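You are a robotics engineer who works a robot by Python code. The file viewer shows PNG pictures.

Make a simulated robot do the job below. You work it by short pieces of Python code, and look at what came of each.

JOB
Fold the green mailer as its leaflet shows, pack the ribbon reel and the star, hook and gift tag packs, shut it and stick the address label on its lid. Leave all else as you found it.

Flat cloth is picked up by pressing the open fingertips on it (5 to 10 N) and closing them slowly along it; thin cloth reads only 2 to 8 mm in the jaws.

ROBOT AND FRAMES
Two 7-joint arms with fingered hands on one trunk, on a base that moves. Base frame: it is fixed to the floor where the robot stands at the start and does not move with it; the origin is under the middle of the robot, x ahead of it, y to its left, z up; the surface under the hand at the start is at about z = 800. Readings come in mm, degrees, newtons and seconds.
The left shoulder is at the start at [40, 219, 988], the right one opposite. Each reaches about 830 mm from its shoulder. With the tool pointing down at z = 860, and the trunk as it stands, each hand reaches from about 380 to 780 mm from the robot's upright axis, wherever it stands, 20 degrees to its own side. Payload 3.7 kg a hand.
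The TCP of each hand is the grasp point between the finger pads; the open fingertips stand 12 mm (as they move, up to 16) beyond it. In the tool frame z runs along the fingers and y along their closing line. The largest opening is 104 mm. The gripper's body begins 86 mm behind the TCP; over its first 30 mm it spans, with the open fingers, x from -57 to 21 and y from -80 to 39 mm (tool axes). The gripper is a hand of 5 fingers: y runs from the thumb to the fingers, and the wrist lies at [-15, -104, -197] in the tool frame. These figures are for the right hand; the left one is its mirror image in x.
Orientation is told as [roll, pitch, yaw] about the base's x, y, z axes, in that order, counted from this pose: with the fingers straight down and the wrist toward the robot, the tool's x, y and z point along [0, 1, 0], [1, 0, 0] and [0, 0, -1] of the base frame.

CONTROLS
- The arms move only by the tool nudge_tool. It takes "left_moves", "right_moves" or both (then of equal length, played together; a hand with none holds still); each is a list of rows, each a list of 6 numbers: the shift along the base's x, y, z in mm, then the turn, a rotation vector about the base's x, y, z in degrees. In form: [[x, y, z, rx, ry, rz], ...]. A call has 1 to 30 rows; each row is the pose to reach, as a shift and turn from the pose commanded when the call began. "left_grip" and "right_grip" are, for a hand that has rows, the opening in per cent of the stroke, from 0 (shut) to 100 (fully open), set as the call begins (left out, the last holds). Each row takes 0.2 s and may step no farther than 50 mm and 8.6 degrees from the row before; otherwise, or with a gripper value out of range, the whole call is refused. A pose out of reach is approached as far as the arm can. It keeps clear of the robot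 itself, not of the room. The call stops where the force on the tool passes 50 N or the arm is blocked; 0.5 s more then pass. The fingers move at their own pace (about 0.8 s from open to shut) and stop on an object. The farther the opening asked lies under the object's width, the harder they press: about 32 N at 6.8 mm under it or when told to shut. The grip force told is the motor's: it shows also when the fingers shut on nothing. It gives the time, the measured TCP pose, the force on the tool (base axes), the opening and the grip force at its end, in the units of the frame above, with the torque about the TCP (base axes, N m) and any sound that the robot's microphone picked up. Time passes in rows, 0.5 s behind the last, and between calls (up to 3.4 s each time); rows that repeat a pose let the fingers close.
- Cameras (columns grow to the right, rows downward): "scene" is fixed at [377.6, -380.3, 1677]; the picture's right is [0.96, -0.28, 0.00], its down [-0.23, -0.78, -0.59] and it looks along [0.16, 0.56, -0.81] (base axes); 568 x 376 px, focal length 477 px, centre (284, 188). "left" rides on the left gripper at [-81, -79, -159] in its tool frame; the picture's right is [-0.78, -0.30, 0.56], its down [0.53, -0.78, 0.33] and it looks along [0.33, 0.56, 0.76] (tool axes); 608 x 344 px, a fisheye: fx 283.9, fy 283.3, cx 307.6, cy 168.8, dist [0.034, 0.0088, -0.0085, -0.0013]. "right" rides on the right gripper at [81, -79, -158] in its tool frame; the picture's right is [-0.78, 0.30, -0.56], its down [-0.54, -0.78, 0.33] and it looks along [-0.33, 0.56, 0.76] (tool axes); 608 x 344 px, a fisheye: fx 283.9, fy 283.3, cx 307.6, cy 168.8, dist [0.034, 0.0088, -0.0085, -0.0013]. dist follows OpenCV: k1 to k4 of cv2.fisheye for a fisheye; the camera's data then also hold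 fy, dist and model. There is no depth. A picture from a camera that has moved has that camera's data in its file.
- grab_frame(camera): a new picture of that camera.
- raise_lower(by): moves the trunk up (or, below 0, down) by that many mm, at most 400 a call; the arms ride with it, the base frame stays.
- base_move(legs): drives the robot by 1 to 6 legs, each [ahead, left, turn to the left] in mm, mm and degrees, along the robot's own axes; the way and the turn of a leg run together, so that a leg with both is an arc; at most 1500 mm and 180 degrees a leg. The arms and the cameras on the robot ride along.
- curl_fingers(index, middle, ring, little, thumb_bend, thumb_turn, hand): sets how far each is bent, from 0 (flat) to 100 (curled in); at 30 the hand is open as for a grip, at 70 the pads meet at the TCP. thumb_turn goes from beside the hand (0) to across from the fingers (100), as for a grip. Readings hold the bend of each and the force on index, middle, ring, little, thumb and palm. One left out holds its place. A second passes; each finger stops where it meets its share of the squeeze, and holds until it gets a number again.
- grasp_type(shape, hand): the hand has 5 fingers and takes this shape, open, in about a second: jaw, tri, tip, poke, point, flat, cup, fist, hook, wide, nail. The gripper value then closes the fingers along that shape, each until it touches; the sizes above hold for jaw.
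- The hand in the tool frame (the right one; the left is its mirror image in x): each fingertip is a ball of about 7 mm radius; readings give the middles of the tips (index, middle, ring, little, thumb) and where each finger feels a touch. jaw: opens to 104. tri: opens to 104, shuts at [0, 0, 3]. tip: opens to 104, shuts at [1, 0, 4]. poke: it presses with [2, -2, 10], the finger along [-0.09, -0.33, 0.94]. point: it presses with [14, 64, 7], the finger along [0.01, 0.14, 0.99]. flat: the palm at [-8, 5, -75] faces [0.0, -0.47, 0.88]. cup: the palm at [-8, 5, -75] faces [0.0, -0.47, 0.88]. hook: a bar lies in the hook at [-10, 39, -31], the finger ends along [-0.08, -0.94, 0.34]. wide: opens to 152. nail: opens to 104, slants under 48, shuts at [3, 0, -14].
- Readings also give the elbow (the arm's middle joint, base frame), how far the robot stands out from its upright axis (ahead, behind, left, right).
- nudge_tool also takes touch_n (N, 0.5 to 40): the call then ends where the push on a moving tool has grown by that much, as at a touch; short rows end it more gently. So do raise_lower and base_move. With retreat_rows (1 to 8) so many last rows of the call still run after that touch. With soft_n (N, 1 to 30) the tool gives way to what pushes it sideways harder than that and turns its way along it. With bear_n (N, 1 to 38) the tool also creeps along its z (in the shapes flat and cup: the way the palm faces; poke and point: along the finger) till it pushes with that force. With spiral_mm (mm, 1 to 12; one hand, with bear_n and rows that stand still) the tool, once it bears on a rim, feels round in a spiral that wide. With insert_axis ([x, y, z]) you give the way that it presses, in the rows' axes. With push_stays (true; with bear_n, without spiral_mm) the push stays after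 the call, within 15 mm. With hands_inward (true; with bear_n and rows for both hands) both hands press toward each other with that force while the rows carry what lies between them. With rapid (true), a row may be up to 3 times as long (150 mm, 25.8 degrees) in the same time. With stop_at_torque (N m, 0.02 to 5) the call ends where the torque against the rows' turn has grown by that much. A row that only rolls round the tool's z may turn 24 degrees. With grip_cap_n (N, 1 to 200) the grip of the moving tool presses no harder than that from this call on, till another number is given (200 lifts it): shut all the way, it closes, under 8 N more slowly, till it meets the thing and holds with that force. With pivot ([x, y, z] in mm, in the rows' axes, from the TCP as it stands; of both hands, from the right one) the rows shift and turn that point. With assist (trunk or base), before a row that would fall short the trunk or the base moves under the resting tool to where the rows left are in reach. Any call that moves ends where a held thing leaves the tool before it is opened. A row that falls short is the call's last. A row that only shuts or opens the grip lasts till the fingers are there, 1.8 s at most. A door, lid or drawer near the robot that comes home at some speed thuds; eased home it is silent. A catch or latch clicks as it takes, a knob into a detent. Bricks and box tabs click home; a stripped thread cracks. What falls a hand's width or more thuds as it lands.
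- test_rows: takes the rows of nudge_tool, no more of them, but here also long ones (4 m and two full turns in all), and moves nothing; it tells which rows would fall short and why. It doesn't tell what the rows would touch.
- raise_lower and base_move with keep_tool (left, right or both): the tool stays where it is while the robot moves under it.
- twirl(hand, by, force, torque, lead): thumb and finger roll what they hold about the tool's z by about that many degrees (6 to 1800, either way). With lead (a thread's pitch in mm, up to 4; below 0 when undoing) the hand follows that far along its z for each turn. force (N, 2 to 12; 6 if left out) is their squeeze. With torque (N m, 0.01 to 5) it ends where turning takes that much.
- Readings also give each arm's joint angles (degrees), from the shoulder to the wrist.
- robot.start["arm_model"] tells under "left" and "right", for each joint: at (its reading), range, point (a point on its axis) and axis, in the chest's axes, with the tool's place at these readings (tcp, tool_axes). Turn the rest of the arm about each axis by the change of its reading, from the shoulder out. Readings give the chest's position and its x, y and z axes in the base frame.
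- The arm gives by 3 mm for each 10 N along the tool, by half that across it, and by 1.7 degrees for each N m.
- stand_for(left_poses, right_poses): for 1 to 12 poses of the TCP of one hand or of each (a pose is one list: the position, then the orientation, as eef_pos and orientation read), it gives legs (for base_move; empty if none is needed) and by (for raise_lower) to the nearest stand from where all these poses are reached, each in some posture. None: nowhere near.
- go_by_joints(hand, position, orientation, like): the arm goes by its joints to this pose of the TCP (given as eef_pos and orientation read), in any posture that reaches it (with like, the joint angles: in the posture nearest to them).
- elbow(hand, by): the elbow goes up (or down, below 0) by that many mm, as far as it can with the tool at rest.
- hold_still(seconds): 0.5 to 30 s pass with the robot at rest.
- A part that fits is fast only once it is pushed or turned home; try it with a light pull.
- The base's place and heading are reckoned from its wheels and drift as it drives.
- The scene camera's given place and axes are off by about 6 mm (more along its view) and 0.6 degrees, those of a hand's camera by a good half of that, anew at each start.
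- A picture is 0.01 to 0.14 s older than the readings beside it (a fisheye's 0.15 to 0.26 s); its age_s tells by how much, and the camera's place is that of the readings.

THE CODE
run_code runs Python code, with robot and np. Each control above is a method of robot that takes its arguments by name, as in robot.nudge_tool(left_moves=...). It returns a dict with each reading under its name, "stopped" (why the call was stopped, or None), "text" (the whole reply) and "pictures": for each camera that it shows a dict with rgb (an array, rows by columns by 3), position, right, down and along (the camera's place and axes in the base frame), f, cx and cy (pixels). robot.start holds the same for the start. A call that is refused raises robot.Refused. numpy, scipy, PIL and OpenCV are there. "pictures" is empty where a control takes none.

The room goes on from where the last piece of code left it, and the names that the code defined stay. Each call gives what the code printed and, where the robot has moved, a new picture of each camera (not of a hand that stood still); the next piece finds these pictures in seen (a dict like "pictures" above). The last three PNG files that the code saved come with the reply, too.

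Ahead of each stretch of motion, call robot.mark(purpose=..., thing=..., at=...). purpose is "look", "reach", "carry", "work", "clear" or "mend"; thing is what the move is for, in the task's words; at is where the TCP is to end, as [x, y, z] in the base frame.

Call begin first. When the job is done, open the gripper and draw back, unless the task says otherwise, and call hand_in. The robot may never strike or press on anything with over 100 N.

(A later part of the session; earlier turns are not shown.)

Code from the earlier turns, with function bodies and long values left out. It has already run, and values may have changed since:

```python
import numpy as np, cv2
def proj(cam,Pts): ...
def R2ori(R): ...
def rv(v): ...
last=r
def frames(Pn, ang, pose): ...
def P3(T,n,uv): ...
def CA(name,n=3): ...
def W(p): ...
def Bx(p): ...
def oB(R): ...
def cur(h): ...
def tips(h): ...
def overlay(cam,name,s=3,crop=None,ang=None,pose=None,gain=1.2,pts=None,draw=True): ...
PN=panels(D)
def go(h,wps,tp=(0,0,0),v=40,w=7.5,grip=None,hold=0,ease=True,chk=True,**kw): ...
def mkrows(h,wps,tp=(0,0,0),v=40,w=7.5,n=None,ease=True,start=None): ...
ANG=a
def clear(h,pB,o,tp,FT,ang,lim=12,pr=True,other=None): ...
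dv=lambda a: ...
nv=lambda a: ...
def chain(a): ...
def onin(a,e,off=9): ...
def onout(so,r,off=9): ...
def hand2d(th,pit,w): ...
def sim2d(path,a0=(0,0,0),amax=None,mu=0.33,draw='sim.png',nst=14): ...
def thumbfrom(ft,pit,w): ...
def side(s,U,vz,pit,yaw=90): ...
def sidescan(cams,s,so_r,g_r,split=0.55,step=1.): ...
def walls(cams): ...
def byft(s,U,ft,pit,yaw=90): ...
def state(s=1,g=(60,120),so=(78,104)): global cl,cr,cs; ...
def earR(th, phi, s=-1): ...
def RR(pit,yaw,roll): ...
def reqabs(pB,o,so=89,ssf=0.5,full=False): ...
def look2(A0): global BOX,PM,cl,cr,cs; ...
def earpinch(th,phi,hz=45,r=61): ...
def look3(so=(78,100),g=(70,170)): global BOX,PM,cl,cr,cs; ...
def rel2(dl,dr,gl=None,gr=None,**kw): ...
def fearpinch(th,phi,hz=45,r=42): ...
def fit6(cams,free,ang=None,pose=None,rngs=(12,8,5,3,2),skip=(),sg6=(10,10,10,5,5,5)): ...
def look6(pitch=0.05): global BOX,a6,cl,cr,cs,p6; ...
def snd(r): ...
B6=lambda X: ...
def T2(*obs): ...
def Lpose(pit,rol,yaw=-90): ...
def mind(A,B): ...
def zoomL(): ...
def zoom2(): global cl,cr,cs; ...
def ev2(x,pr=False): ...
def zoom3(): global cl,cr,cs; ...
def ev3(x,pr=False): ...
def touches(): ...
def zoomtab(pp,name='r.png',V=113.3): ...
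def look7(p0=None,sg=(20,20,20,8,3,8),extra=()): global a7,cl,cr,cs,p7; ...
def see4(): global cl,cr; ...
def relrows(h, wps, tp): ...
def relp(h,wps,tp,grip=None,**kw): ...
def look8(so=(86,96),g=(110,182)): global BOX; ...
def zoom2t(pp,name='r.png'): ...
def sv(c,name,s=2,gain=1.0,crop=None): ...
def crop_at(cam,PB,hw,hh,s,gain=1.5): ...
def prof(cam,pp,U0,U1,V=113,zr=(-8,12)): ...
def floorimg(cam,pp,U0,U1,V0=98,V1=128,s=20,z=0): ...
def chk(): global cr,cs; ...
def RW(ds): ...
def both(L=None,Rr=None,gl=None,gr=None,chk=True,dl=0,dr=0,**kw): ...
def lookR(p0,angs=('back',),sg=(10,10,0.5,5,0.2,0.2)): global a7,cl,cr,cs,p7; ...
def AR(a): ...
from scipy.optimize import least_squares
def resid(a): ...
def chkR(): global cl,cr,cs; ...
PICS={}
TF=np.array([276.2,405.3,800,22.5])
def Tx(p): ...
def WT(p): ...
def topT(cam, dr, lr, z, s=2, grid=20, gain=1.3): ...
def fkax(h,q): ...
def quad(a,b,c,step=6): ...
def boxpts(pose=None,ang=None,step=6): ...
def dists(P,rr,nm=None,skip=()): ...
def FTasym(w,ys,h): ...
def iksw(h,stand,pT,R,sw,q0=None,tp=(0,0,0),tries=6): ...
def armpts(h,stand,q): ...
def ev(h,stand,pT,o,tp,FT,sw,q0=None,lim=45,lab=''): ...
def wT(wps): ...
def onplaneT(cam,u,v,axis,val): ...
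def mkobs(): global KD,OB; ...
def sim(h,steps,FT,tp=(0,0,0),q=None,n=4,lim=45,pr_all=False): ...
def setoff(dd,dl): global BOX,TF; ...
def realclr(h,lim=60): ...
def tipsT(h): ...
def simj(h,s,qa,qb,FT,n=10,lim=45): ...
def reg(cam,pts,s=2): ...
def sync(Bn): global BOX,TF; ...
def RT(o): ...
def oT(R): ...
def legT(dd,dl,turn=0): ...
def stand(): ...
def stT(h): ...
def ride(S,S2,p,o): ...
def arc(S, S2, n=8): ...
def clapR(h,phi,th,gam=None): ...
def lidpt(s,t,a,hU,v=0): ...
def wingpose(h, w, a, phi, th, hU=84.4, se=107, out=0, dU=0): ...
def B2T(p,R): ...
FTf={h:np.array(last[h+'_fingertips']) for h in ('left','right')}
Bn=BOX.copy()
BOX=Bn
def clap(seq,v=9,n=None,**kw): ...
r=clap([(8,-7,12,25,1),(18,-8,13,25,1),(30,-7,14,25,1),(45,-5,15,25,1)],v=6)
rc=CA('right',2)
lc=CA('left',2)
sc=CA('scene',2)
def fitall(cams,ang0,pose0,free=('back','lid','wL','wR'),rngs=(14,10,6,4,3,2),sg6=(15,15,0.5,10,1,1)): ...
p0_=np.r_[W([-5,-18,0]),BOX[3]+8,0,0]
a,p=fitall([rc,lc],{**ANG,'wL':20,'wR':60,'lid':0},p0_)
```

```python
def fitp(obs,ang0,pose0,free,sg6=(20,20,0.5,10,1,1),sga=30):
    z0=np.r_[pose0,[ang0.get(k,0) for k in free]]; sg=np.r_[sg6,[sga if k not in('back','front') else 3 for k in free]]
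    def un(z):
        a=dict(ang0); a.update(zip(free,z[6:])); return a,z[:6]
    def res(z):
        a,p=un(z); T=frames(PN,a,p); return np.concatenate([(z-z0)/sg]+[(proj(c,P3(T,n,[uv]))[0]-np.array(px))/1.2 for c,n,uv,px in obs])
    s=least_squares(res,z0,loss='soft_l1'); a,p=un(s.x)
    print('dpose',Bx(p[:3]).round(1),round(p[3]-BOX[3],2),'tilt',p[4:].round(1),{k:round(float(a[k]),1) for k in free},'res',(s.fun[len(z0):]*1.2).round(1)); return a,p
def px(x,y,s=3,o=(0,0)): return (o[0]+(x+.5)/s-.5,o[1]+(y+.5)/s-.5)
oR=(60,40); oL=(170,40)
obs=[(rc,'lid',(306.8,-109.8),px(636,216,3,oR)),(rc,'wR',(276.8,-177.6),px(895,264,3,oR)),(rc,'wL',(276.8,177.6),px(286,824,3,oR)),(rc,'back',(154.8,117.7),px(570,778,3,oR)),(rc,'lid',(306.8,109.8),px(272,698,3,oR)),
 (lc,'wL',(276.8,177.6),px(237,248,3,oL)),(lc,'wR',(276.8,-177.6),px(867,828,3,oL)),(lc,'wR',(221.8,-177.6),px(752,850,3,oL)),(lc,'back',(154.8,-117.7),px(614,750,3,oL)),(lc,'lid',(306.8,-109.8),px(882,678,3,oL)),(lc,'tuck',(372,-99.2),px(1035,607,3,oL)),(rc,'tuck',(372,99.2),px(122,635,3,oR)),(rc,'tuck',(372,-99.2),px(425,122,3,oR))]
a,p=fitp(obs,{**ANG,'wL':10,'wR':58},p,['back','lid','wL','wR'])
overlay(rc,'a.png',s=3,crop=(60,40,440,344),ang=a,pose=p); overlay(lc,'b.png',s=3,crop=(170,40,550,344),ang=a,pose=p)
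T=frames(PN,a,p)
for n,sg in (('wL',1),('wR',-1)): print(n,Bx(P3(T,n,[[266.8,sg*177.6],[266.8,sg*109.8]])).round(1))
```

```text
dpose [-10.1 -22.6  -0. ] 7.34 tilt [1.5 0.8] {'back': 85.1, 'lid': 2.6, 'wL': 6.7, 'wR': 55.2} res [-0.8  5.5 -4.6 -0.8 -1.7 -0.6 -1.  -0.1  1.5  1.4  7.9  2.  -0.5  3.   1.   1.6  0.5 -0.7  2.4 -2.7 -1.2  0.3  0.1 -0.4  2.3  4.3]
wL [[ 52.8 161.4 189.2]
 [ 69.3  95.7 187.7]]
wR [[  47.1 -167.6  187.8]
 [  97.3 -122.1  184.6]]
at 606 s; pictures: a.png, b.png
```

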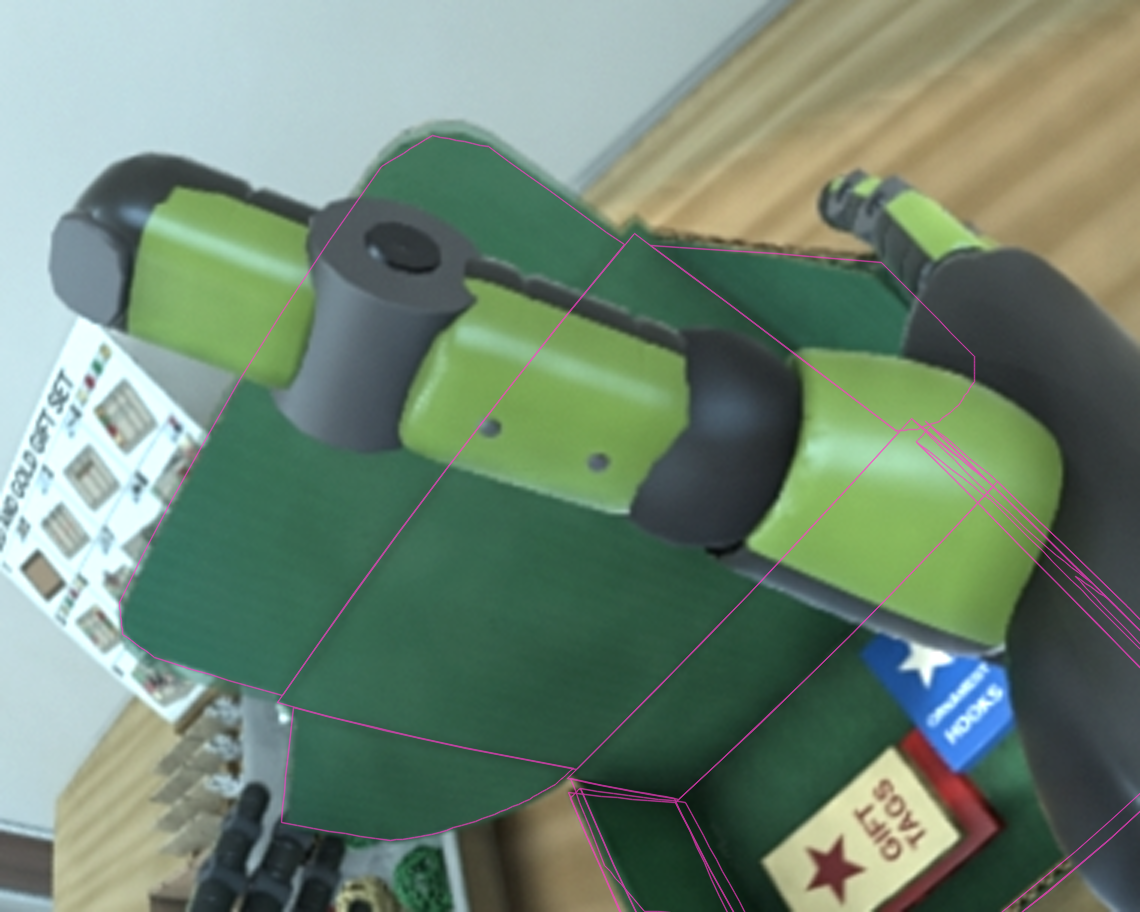

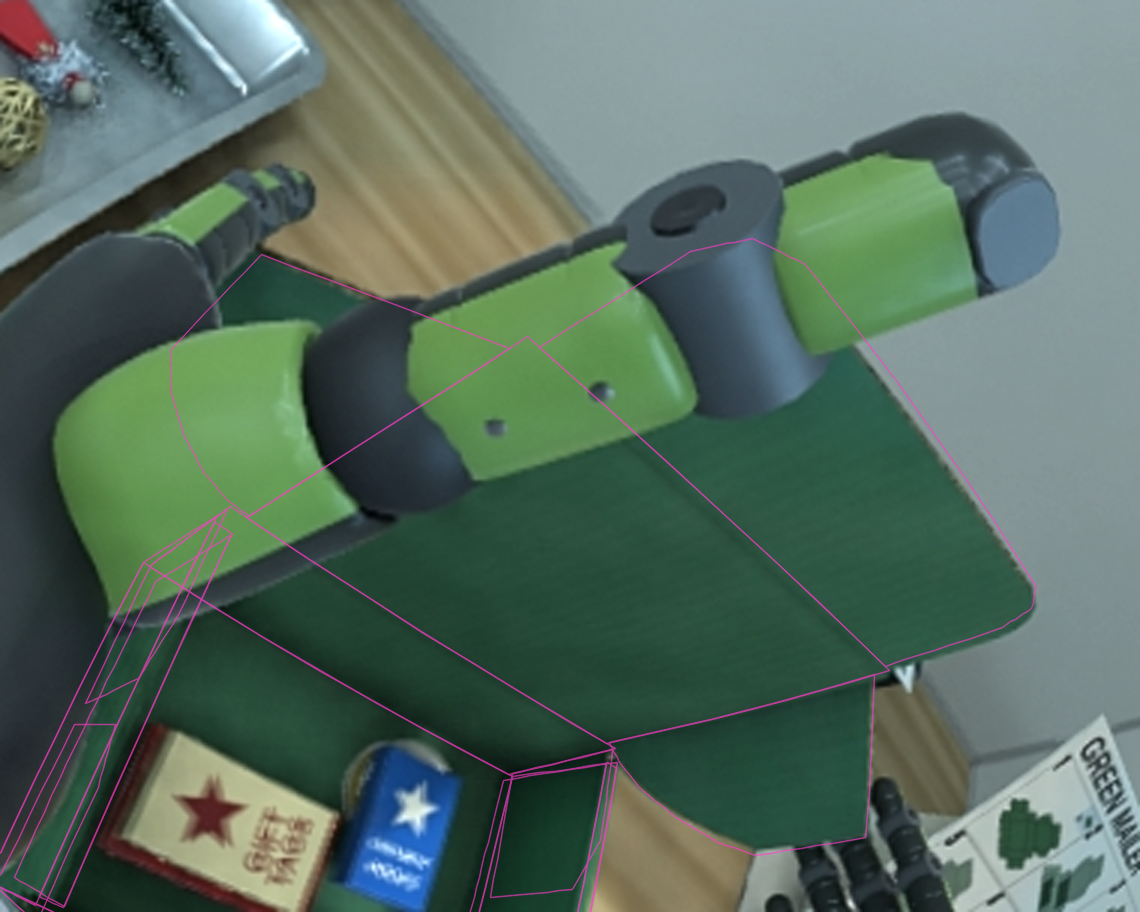

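```python
BOX=np.array(p[:4]); BOX[2]=803; ANG.update({k:a[k] for k in ('back','lid','wL','wR')}); mkobs()
def Epos(h,w,a=-3,se=112,hU=84.4):
    sg=1 if h=='right' else -1; wr=np.radians(w); return lidpt(se,67.8*np.sin(wr)-1.5*np.cos(wr),a,hU,-sg*(109.8+67.8*np.cos(wr)+1.5*np.sin(wr)))
cpt={h:np.array(last[h+'_touch'][1]) for h in ('left','right')}
def cnow(h):
    p_,R_=cur(h); return Bx(p_+R_@cpt[h])
print(cnow('left'),Epos('left',7),cnow('right'),Epos('right',55),oB(cur('left')[1]),R2ori(clapR('left',22,25)[0]))
c0=cnow('left'); wps=[(c0+Epos('left',w)-Epos('left',7)+[du,0,0],R2ori(clapR('left',phi,25)[0])) for w,phi,du in ((18,20,-1),(30,18,-1),(43,16,-1),(56,15,0))]
r=go('left',wps,tp=cpt['left'],v=6,w=3); touches(); snd(r)
rc=CA('right',2); lc=CA('left',2); sc=CA('scene',2)
a2={**ANG,'wL':56}; overlay(rc,'a.png',s=3,crop=(60,40,440,344),ang=a2); overlay(lc,'b.png',s=3,crop=(170,40,550,344),ang=a2); sv(sc,'s.png',5,1.2,crop=(100,0,300,200))
```

```text
[ 89.  173.3 187.4] [ 83.5 177.3 187.7] [  39.7 -151.   188.4] [  35.7 -149.9  190.2] [-70.5  15.6  31. ] [-70.3  15.8  30.7]
t 609.1 stopped: None | chest z 1197.7 base [-28.9, 145.9, 25.1]
  left tcpB [ -8.4  79.8 218.1] oB [-70.4  16.1  37.7] FB [-0.5  2.6 -0.2] w 168.1 ff [0.0, 2.2, 0.0, 0.0, 0.0, 0.0] q [ 12  42 -29 143   1 -76 138] elb [-285.  423.  160.]
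  >> left_touch [None, [10.0, 78.0, -14.8], None, None, None]
  >> right_touch [None, [-9.1, 92.7, -5.9], None, None, None]
  >> left joints allow a turn about the tool's z of [70.0, -70.0]
left touch [None, [39.3, 138.5, 192.2], None, None, None]
right touch [None, [58.9, -144.4, 181.2], None, None, None]
SOUND: [] []
at 610 s; pictures: scene, left, a.png, b.png, s.png
```

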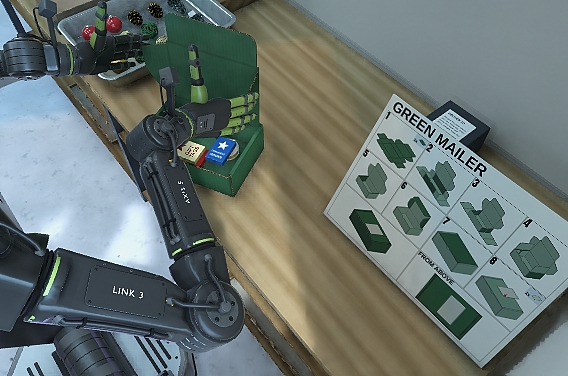

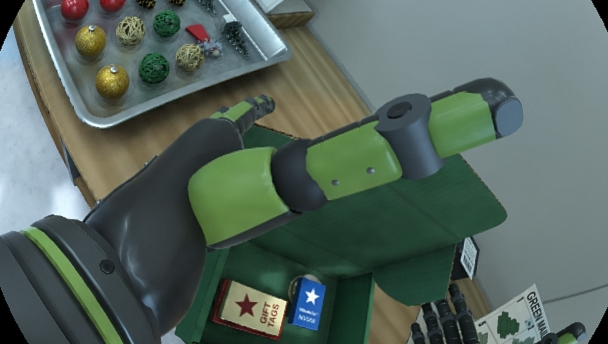

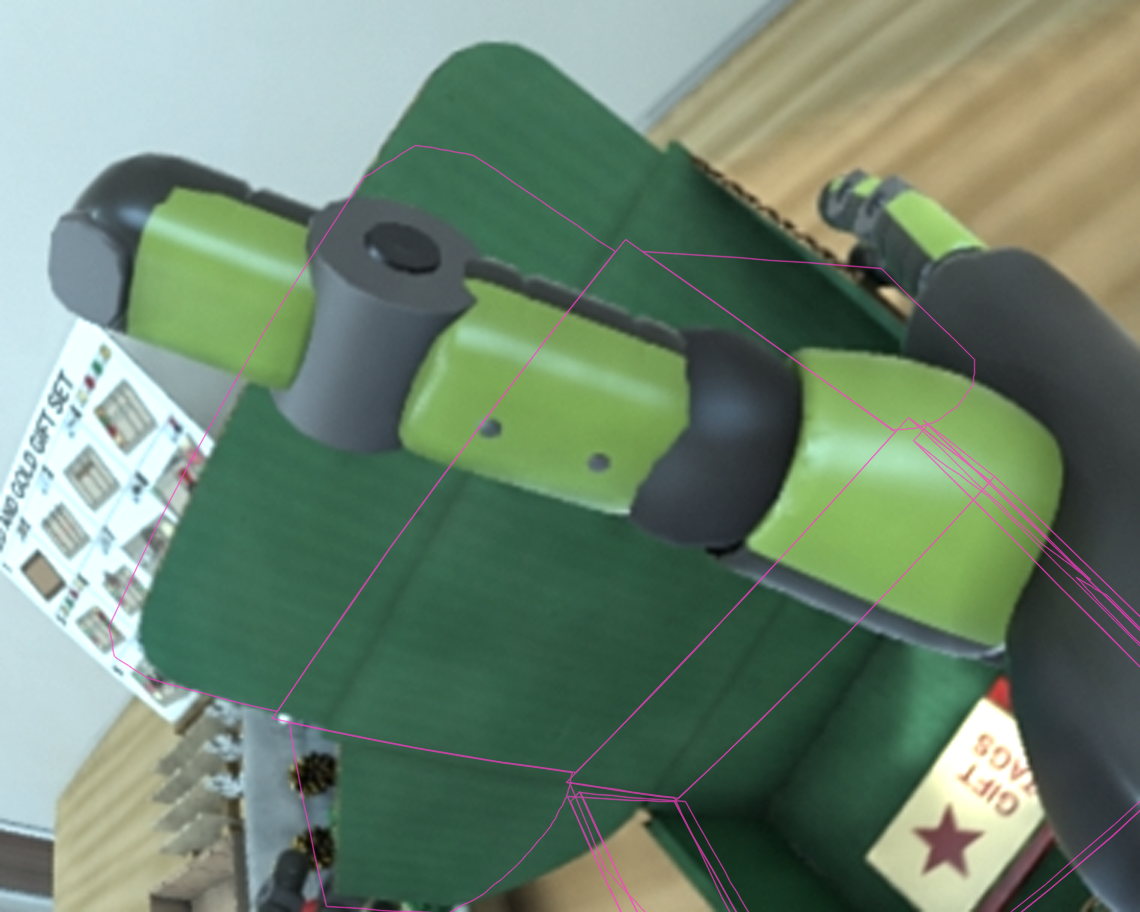

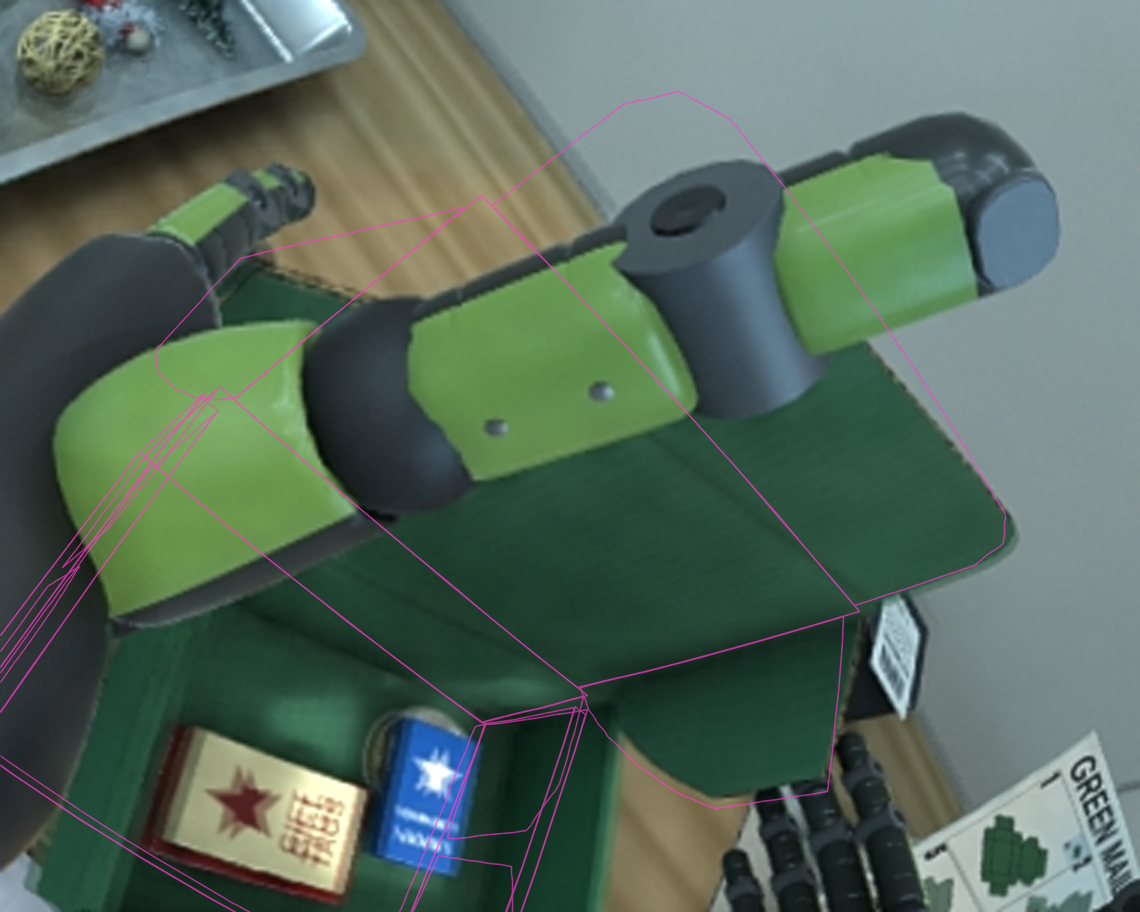

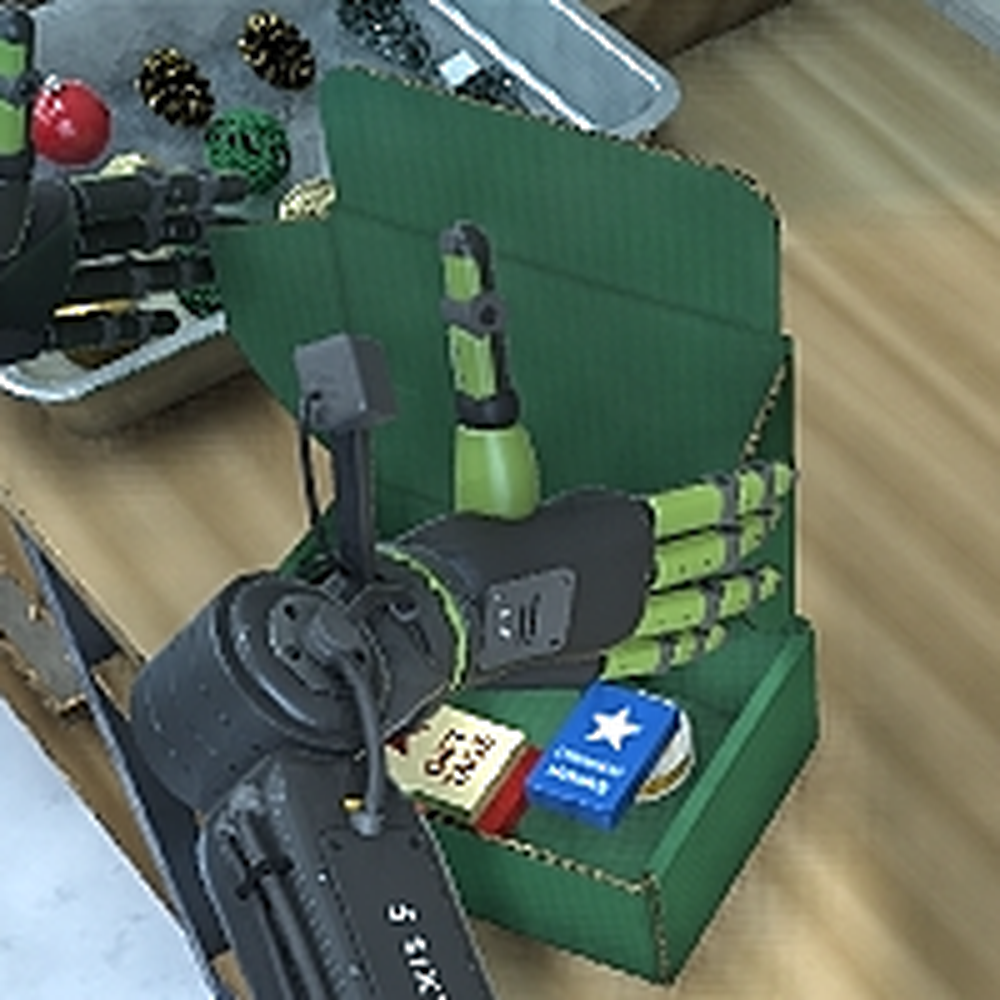

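```python
obs=[(rc,'lid',(306.8,-109.8),px(670,141,3,oR)),(rc,'wL',(276.8,177.6),px(336,893,3,oR)),(rc,'back',(154.8,117.7),px(645,812,3,oR)),(rc,'wL',(299.8,109.8),px(340,738,3,oR)),(rc,'tuck',(372,-99.2),px(475,45,3,oR)),(rc,'tuck',(372,99.2),px(143,655,3,oR)),
 (lc,'wL',(276.8,177.6),px(250,263,3,oL)),(lc,'wR',(276.8,-177.6),px(832,778,3,oL)),(lc,'wR',(221.8,-177.6),px(715,795,3,oL)),(lc,'back',(154.8,-117.7),px(616,706,3,oL)),(lc,'lid',(306.8,-109.8),px(862,610,3,oL)),(lc,'tuck',(372,-99.2),px(1016,543,3,oL)),(lc,'front',(-154.6,117.7),px(32,885,3,oL))]
a,p=fitp(obs,{**ANG,'wL':15,'wR':100},np.r_[W([-15,-35,0]),BOX[3]+14,0,0],['back','lid','wL','wR'])
a,p=fitall([rc,lc],a,p,rngs=(5,3,2))
overlay(rc,'a.png',s=3,crop=(60,40,440,344),ang=a,pose=p); overlay(lc,'b.png',s=3,crop=(170,40,550,344),ang=a,pose=p)
T=frames(PN,a,p)
for n,sg in (('wL',1),('wR',-1)): print(n,Bx(P3(T,n,[[266.8,sg*177.6],[266.8,sg*109.8]])).round(1))
print('corners T',Tx(P3(T,'base',[[-78,121],[-78,-121],[78,-121],[78,121]])).round(), p[3]-TF[3], last['right_finger forces'],last['right_ft_force'],last['left_ft_force'])
```

```text
dpose [  0.8 -42.9  -0.4] 11.63 tilt [0.9 0.5] {'back': 96.7, 'lid': -11.7, 'wL': 8.4, 'wR': 93.3} res [-1.5  5.1 -1.1 -0.2 -2.  -0.5 -0.6  0.  -1.3  3.7  0.4 -0.4  1.8  0.7 -1.2  0.3  0.   3.2  0.8  0.2  5.8  0.6 -1.3  0.4 20.9  0.9]
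n [28, 28] med 0.25 [397.5 376.  802.7  51.7   0.6   0.9] {'back': 86.3, 'lid': -0.3, 'wL': 8.4, 'wR': 99.6}
dpose [-11.1 -48.9  -0.3] 12.94 tilt [0.6 0.9]
wL [[ 30.6 139.2 190.8]
 [ 55.2  76.1 189. ]]
wR [[  36.8 -141.8  191.2]
 [ 104.3 -137.9  185.7]]
corners T [[ -28.  -18.    5.]
 [  83. -233.    2.]
 [ 221. -161.    0.]
 [ 110.   54.    4.]] 27.248630089396777 [0.1, 1.6, 0.2, 0.1, 0.0, 0.0] [0.4, -1.2, -0.5] [-2.0, 1.7, -0.2]
at 610 s; pictures: a.png, b.png
```

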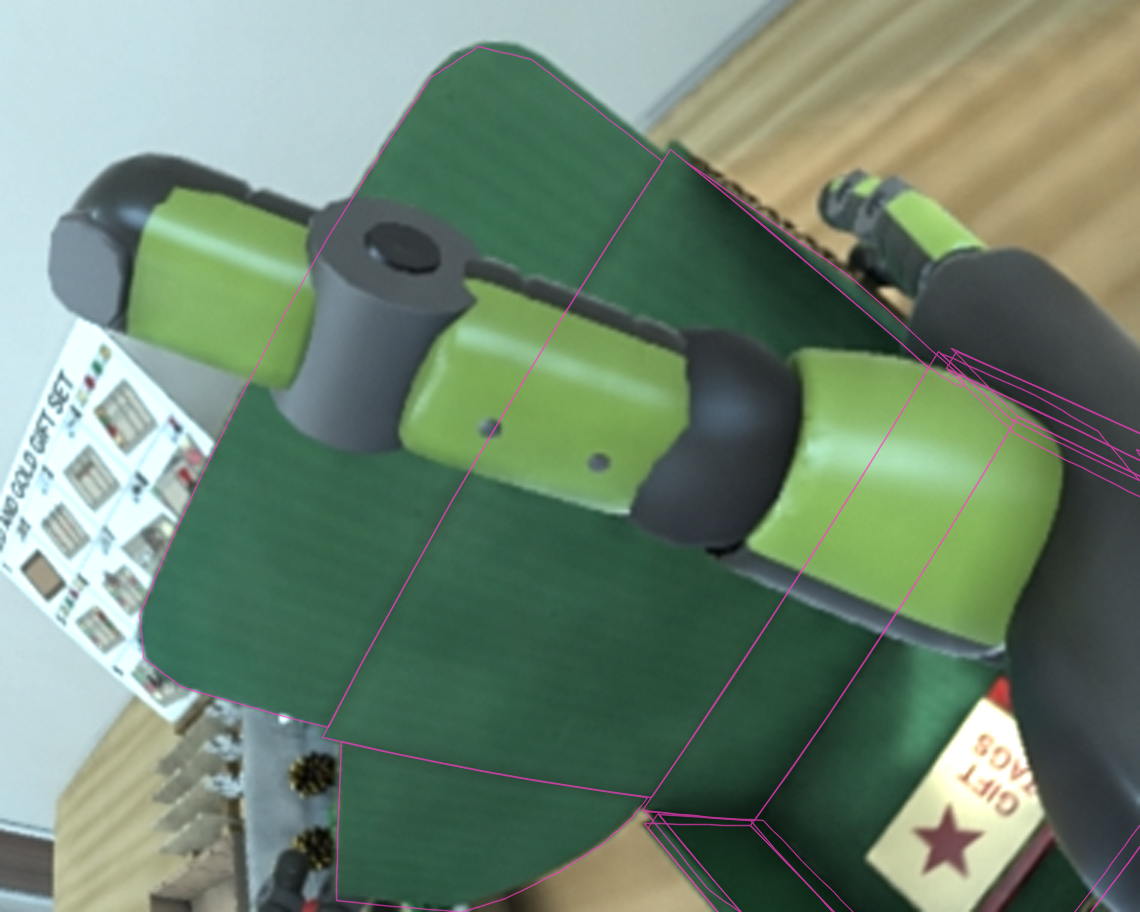

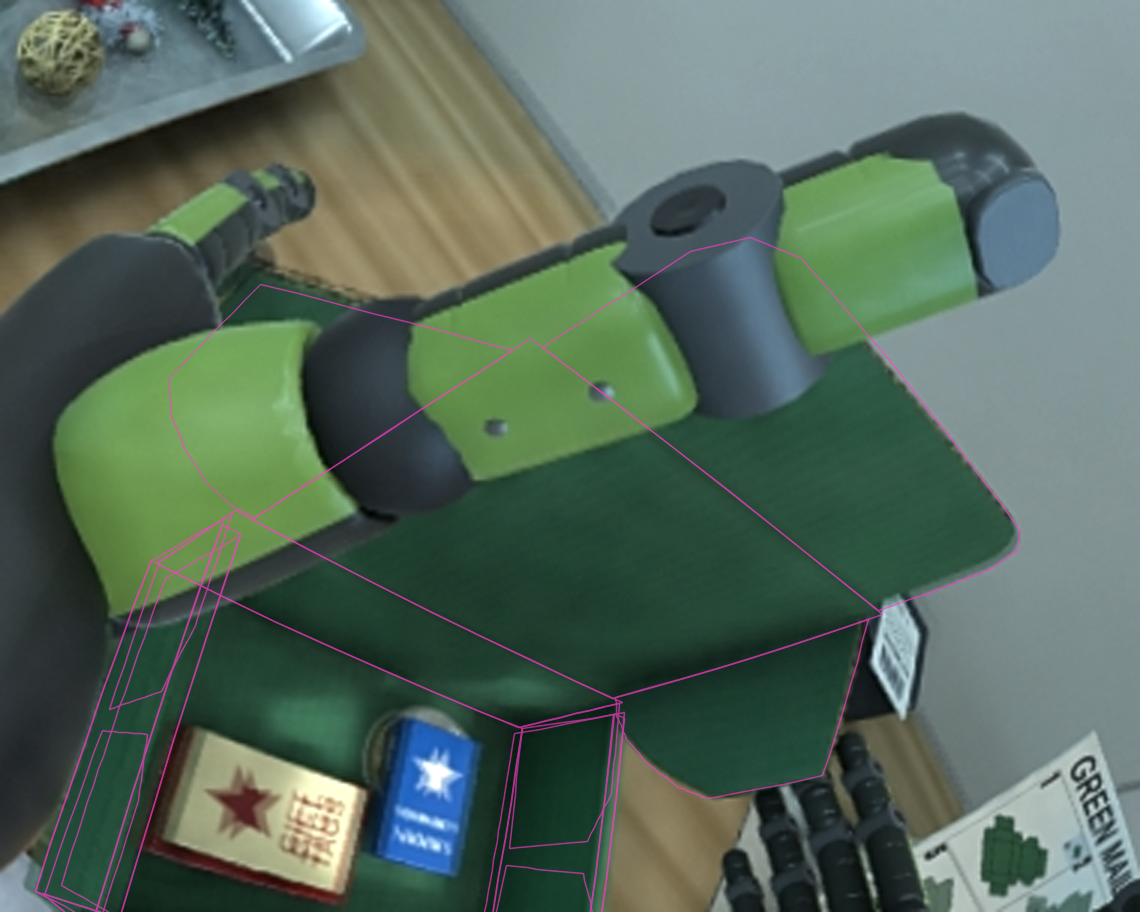

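```python
robot.mark(purpose='mend',thing='mailer',at=W([60,90,215]).round().tolist())
cpt={h:np.array(last[h+'_touch'][1]) for h in ('left','right')}
cL=cnow('left'); cR=cnow('right'); print(cL,cR)
yawB=BOX[3]-TF[3]   # frame in which cL,cR are given
wps=[]
for f in (0.33,0.66,1.0):
    R=rv([0,0,-(yawB-7)*f])@clapR('left',15,25)[0]
    wps.append((cR+rv([0,0,-20*f])@(cL-cR)*(1-0.004*f),R2ori(R)))
print(wps)
r=go('left',wps,tp=cpt['left'],v=10,w=3); touches(); snd(r)
pw=W(cR); pn=np.r_[pw[:2]+(rv([0,0,-20])@(p[:3]-pw))[:2],803,p[3]-20]
BOX=pn.copy(); ANG.update({k:a[k] for k in ('back','lid','wL','wR')}); mkobs()
rc=CA('right',2); lc=CA('left',2); sc=CA('scene',2)
overlay(rc,'a.png',s=3,crop=(60,40,440,344)); overlay(lc,'b.png',s=3,crop=(170,40,550,344)); sv(sc,'s.png',5,1.2,crop=(100,0,300,200))
```

```text
[ 39.3 138.5 192.2] [  58.9 -144.4  181.2]
[(array([ 71.9, 138.5, 192.2]), array([-70.3,  15.8,  35.3])), (array([104.3, 134.8, 192.2]), array([-70.3,  15.8,  32.9])), (array([136.9, 127.1, 192.1]), array([-70.3,  15.8,  30.4]))]
t 612.9 stopped: None | chest z 1199.1 base [-28.9, 145.8, 25.1]
  left tcpB [ 80.3  74.  218.5] oB [-70.6  15.9  30. ] FB [-0.  -0.5  0.4] w 168.1 ff [0.0, 0.0, 0.3, 0.0, 0.0, 0.0] q [ 23  45 -28 124  18 -59 129] elb [-240.  428.  189.]
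  >> left_touch [None, None, [29.7, 53.1, -54.8], None, None]
  >> right_touch [None, [-9.1, 91.0, -4.1], None, None, None]
  >> left joints allow a turn about the tool's z of [360.0, -100.0]
left touch [None, None, [91.4, 151.5, 194.5], None, None]
right touch [None, [59.0, -141.5, 181.1], None, None, None]
SOUND: [] []
at 613 s; pictures: scene, left, a.png, b.png, s.png
```

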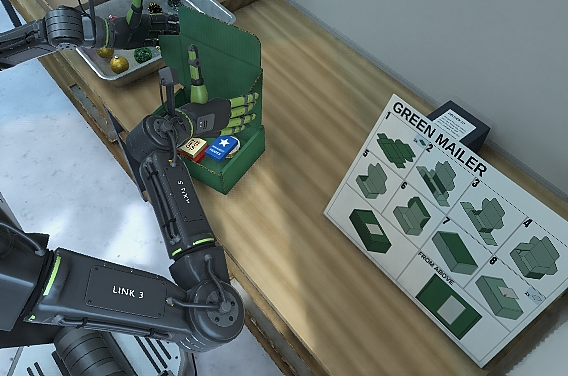

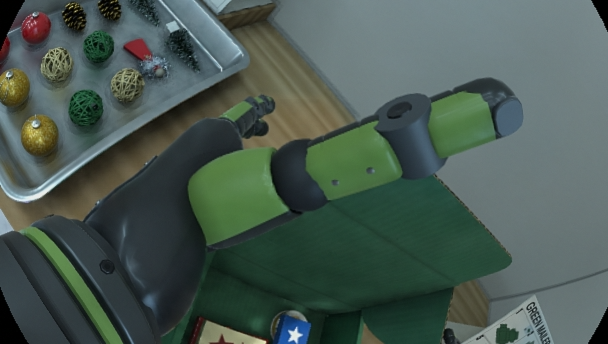

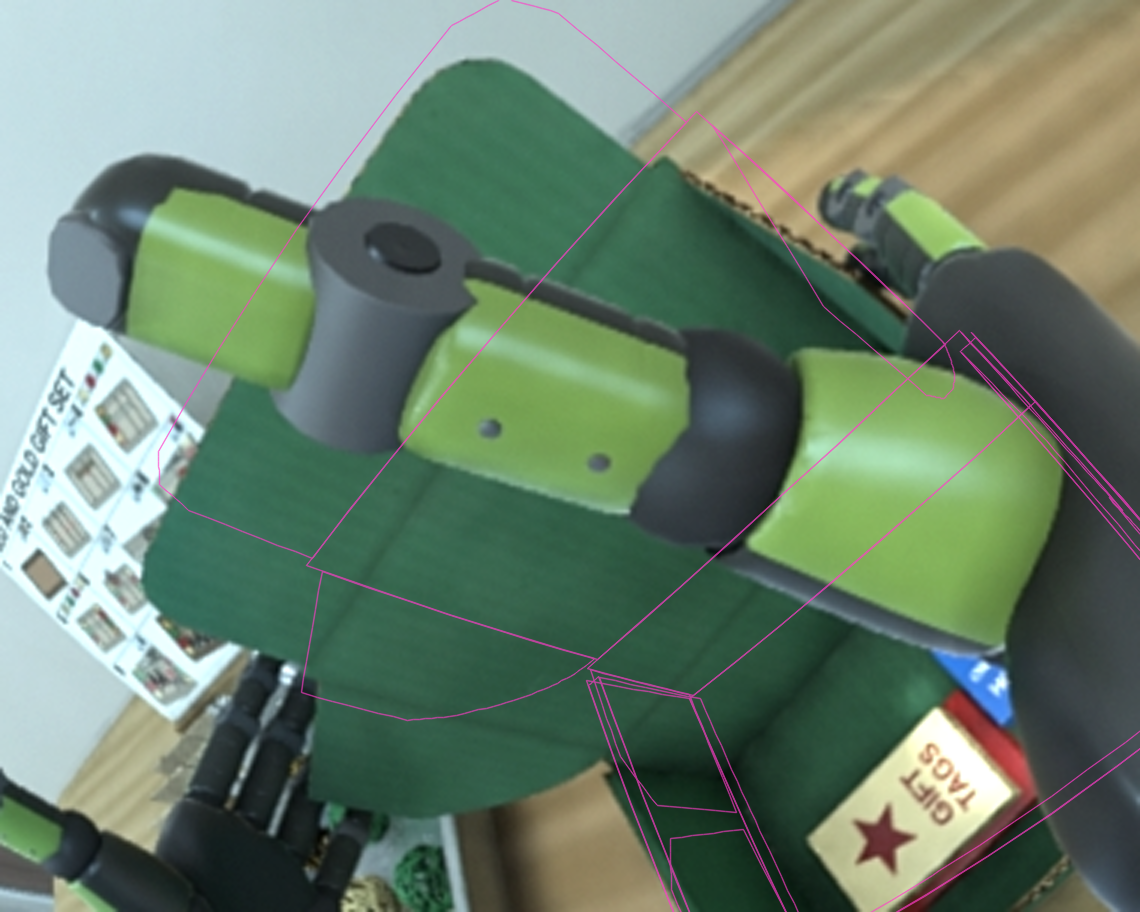

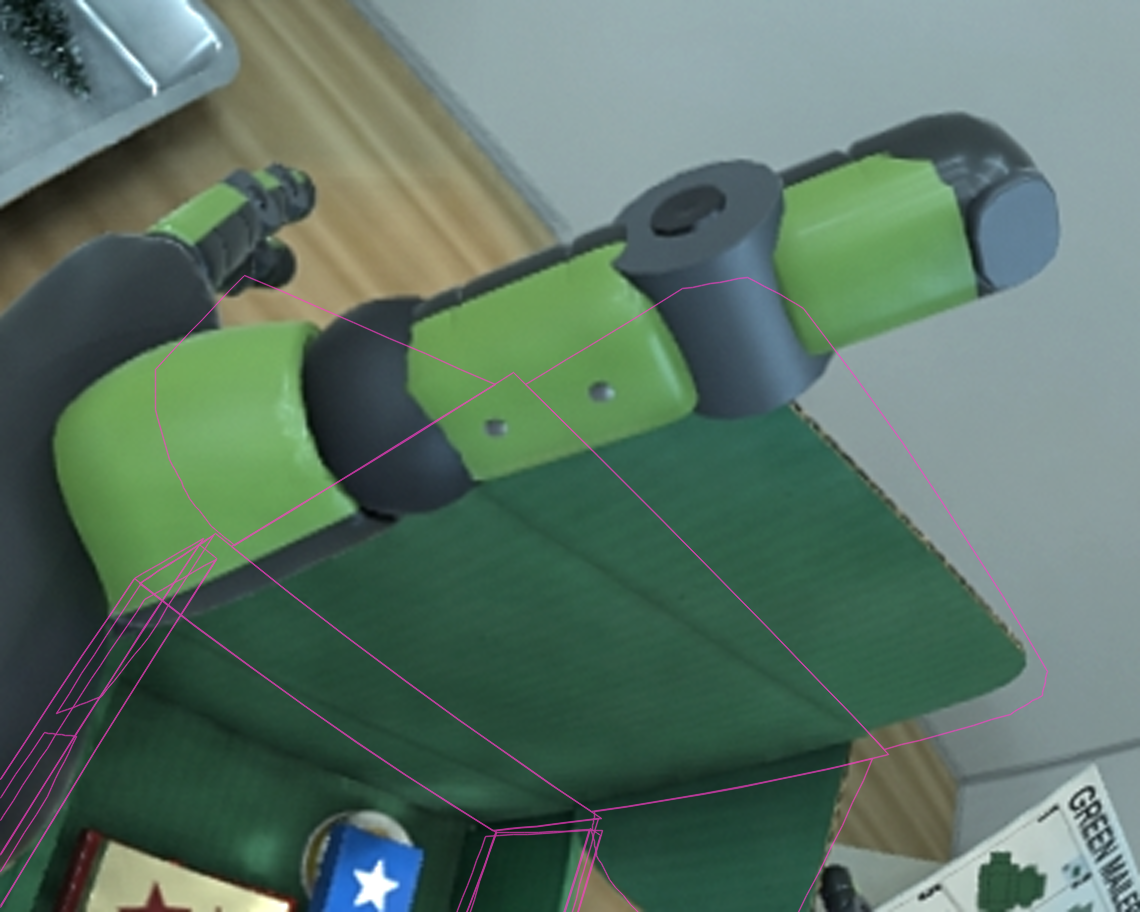

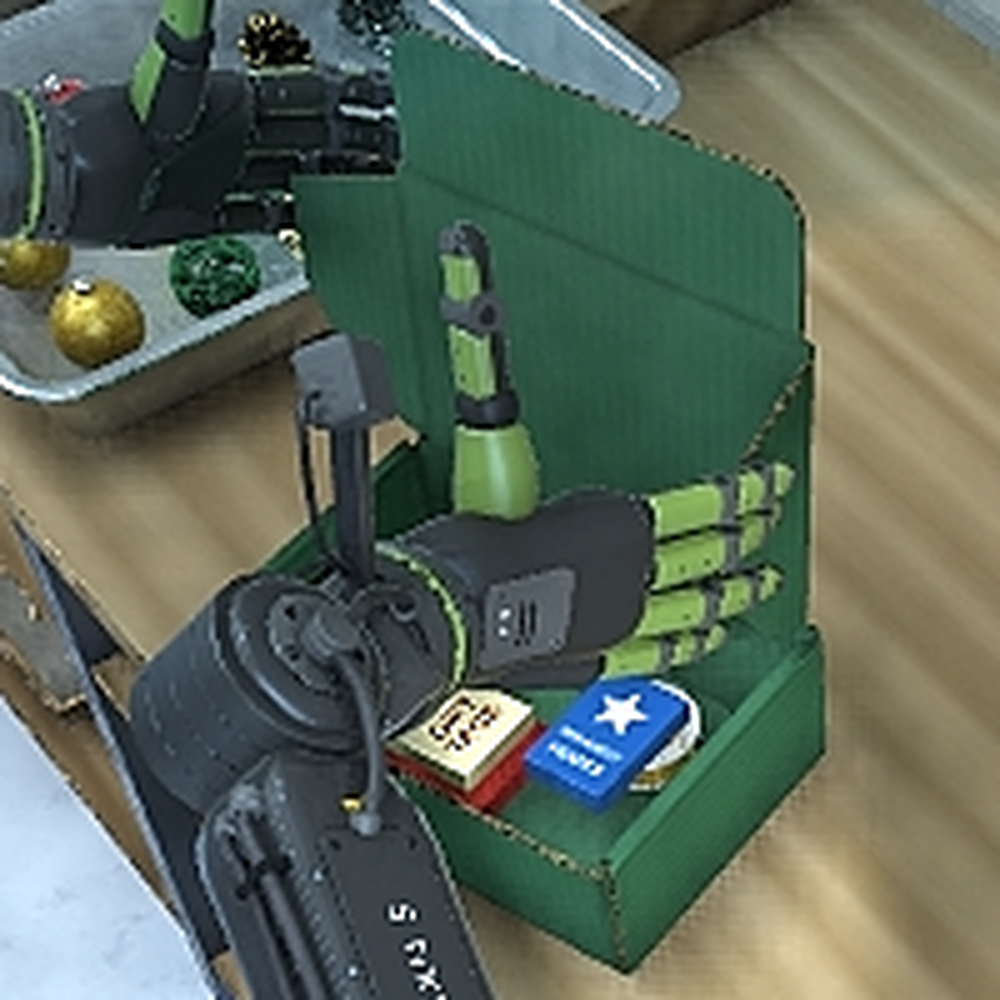

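```python
obs=[(rc,'lid',(306.8,-109.8),px(666,156,3,oR)),(rc,'wL',(276.8,177.6),px(309,797,3,oR)),(rc,'back',(154.8,117.7),px(604,762,3,oR)),(rc,'tuck',(372,-99.2),px(455,62,3,oR)),(rc,'tuck',(372,99.2),px(146,597,3,oR)),
 (lc,'back',(154.8,-117.7),px(578,812,3,oL)),(lc,'lid',(306.8,-109.8),px(870,735,3,oL)),(lc,'tuck',(372,-99.2),px(1024,668,3,oL))]
a,p=fitp(obs,{**ANG,'wL':3,'wR':85},np.r_[W([-20,0,0]),BOX[3]+10,0,0],['back','lid','wL','wR'])
a,p=fitall([rc,lc],a,p,rngs=(6,4,3,2))
overlay(rc,'a.png',s=3,crop=(60,40,440,344),ang=a,pose=p); overlay(lc,'b.png',s=3,crop=(170,40,550,344),ang=a,pose=p)
print('corners T',Tx(P3(frames(PN,a,p),'base',[[-78,121],[-78,-121],[78,-121],[78,121]])).round(), p[3]-TF[3], last['right_finger forces'],last['right_ft_force'],last['left_ft_force'])
```

```text
dpose [-24.9  -3.6  -0.1] 10.3 tilt [ 0.9 -0.6] {'back': 86.0, 'lid': -1.2, 'wL': 0.4, 'wR': 85.0} res [-3.6  0.7 -0.6  0.1  0.7 -0.4  0.5 -1.1 -0.9  0.   1.   0.4 -0.8 -0.1 -0.5  0.4]
n [35, 49] med 0.22 [394.2 400.3 802.9  41.7   1.   -0.3] {'back': 86.0, 'lid': -0.5, 'wL': 0.4, 'wR': 84.5}
dpose [-24.4  -0.2  -0.1] 9.96 tilt [ 1.  -0.3]
corners T [[  -7.   26.    4.]
 [  65. -205.    5.]
 [ 214. -159.    2.]
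 [ 142.   73.    1.]] 17.20466921509537 [0.0, 1.3, 0.0, 0.1, 0.0, 0.0] [1.0, -0.4, -0.1] [0.3, -0.4, 0.4]
at 613 s; pictures: a.png, b.png
```

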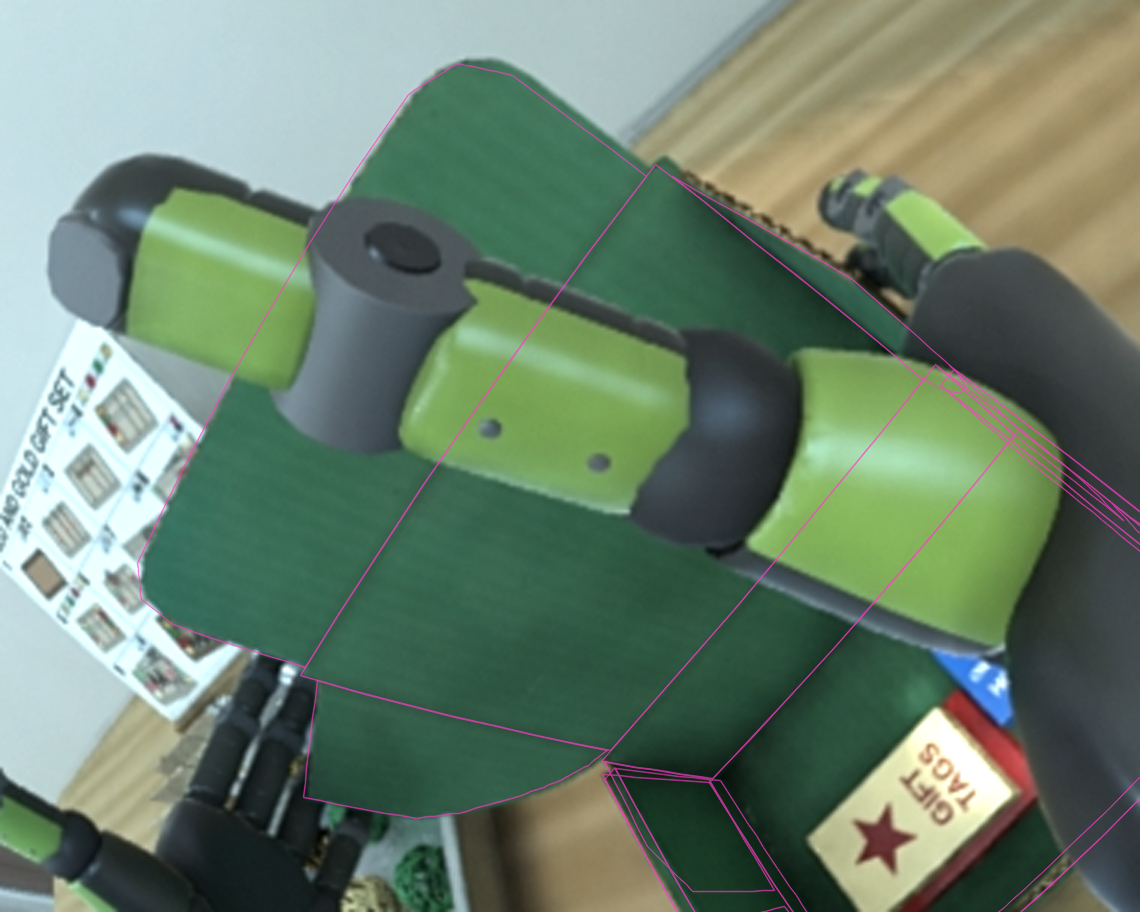

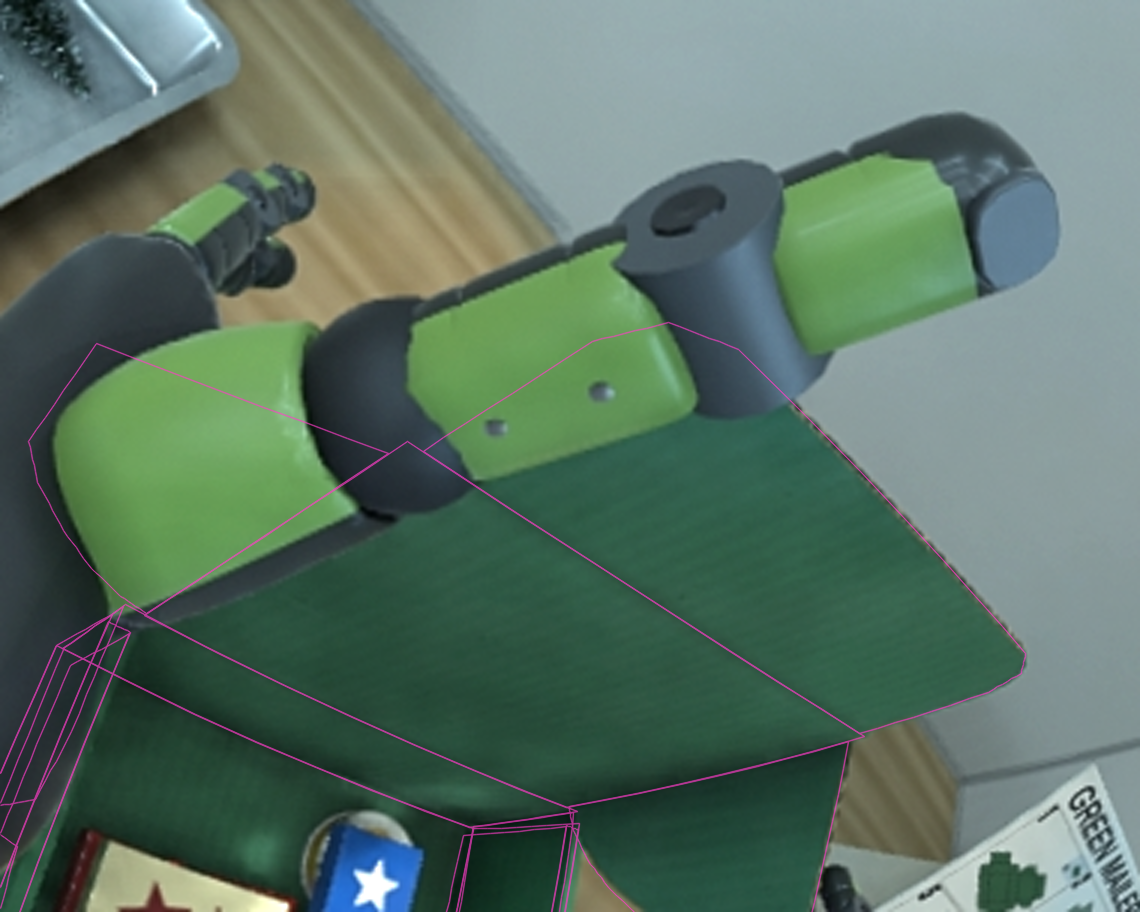

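```python
BOX=np.array(p[:4]); BOX[2]=803; ANG.update({k:a[k] for k in ('back','lid','wL','wR')}); mkobs()
hU=77.8+77*np.cos(np.radians(ANG['back'])); aL=-(90-ANG['back'])+ANG['lid']; print(hU,aL)
print('now tips',tips('left')[1].round(1),tips('right')[1].round(1),oB(cur('left')[1]),oB(cur('right')[1]),last['left_touch'],last['right_touch'])
T=frames(PN,ANG,np.zeros(4)); print('edgeL',P3(T,'wL',[[266.8,177.6]]).round(1),'creaseR',P3(T,'lid',[[262.8,-109.8]]).round(1))
R,F_,N_=clapR('right',12,25); Cc=lidpt(108,-1,aL,hU,-111.5); pR=Cc-7.2*N_+10*F_; t0=tips('right')[1]; print(pR)
oR_=R2ori(R)
wR_=[(t0+[2,-18,0],oR_),(t0+[12,-36,0],oR_),(pR+[-8,-42,0],oR_),(pR+[0,-26,0],oR_),(pR+[0,-1,0],oR_)]
pL,RL_=wingpose('left',0,aL,12,25,hU=hU,se=110,out=3,dU=4); t1=tips('left')[1]
wL_=[(t1+[-6,8,0],R2ori(RL_)),(pL+[8,9,0],R2ori(RL_)),(pL,R2ori(RL_))]; print(t1,pL)
for pp,oo in wL_: print(clear('left',pp,oo,FTf['left'][1],FTf['left'],{},pr=False,lim=20))
for pp,oo in wR_: print(clear('right',pp,oo,FTf['right'][1],FTf['right'],{'wR':50},pr=False,lim=20))
rr_=mkrows('right',wR_,FTf['right'][1],12,5); rl_=mkrows('left',wL_,FTf['left'][1],12,5); print(len(rr_),len(rl_))
```

```text
83.21138211751747 -4.5654569720971585
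now tips [157.9 147.  187.5] [  50.8 -122.5  181.6] [-70.6  15.9  27.1] [ 70.2  15.7 -48.6] [None, None, [29.7, 53.1, -54.8], None, None] [None, [-9.1, 91.0, -4.1], None, None, None]
edgeL [[ 91.6 177.6 188.5]] creaseR [[  91.8 -109.8  184.5]]
[ 103.2 -116.7  178.9]
[157.9 147.  187.5] [118.5 183.8 175.7]
{'wL': (-9, 'R1', 'out', [273, 168])}
{'wL': (12, 'M2', 'out', [269, 197])}
{'wL': (2, 'M2', 'out', [265, 187])}
{'wR': (-7, 'I3', 'out', [280, -164])}
{'wR': (-1, 'M2', 'out', [267, -183])}
{'wR': (2, 'M1', 'out', [278, -186])}
{'wR': (-8, 'M1', 'out', [279, -169])}
{'lid': (2, 'M3', 'out', [261, -119]), 'wR': (-8, 'M2', 'in', [267, -126])}
11 9
at 613 s; pictures: none, as the robot has not moved
```

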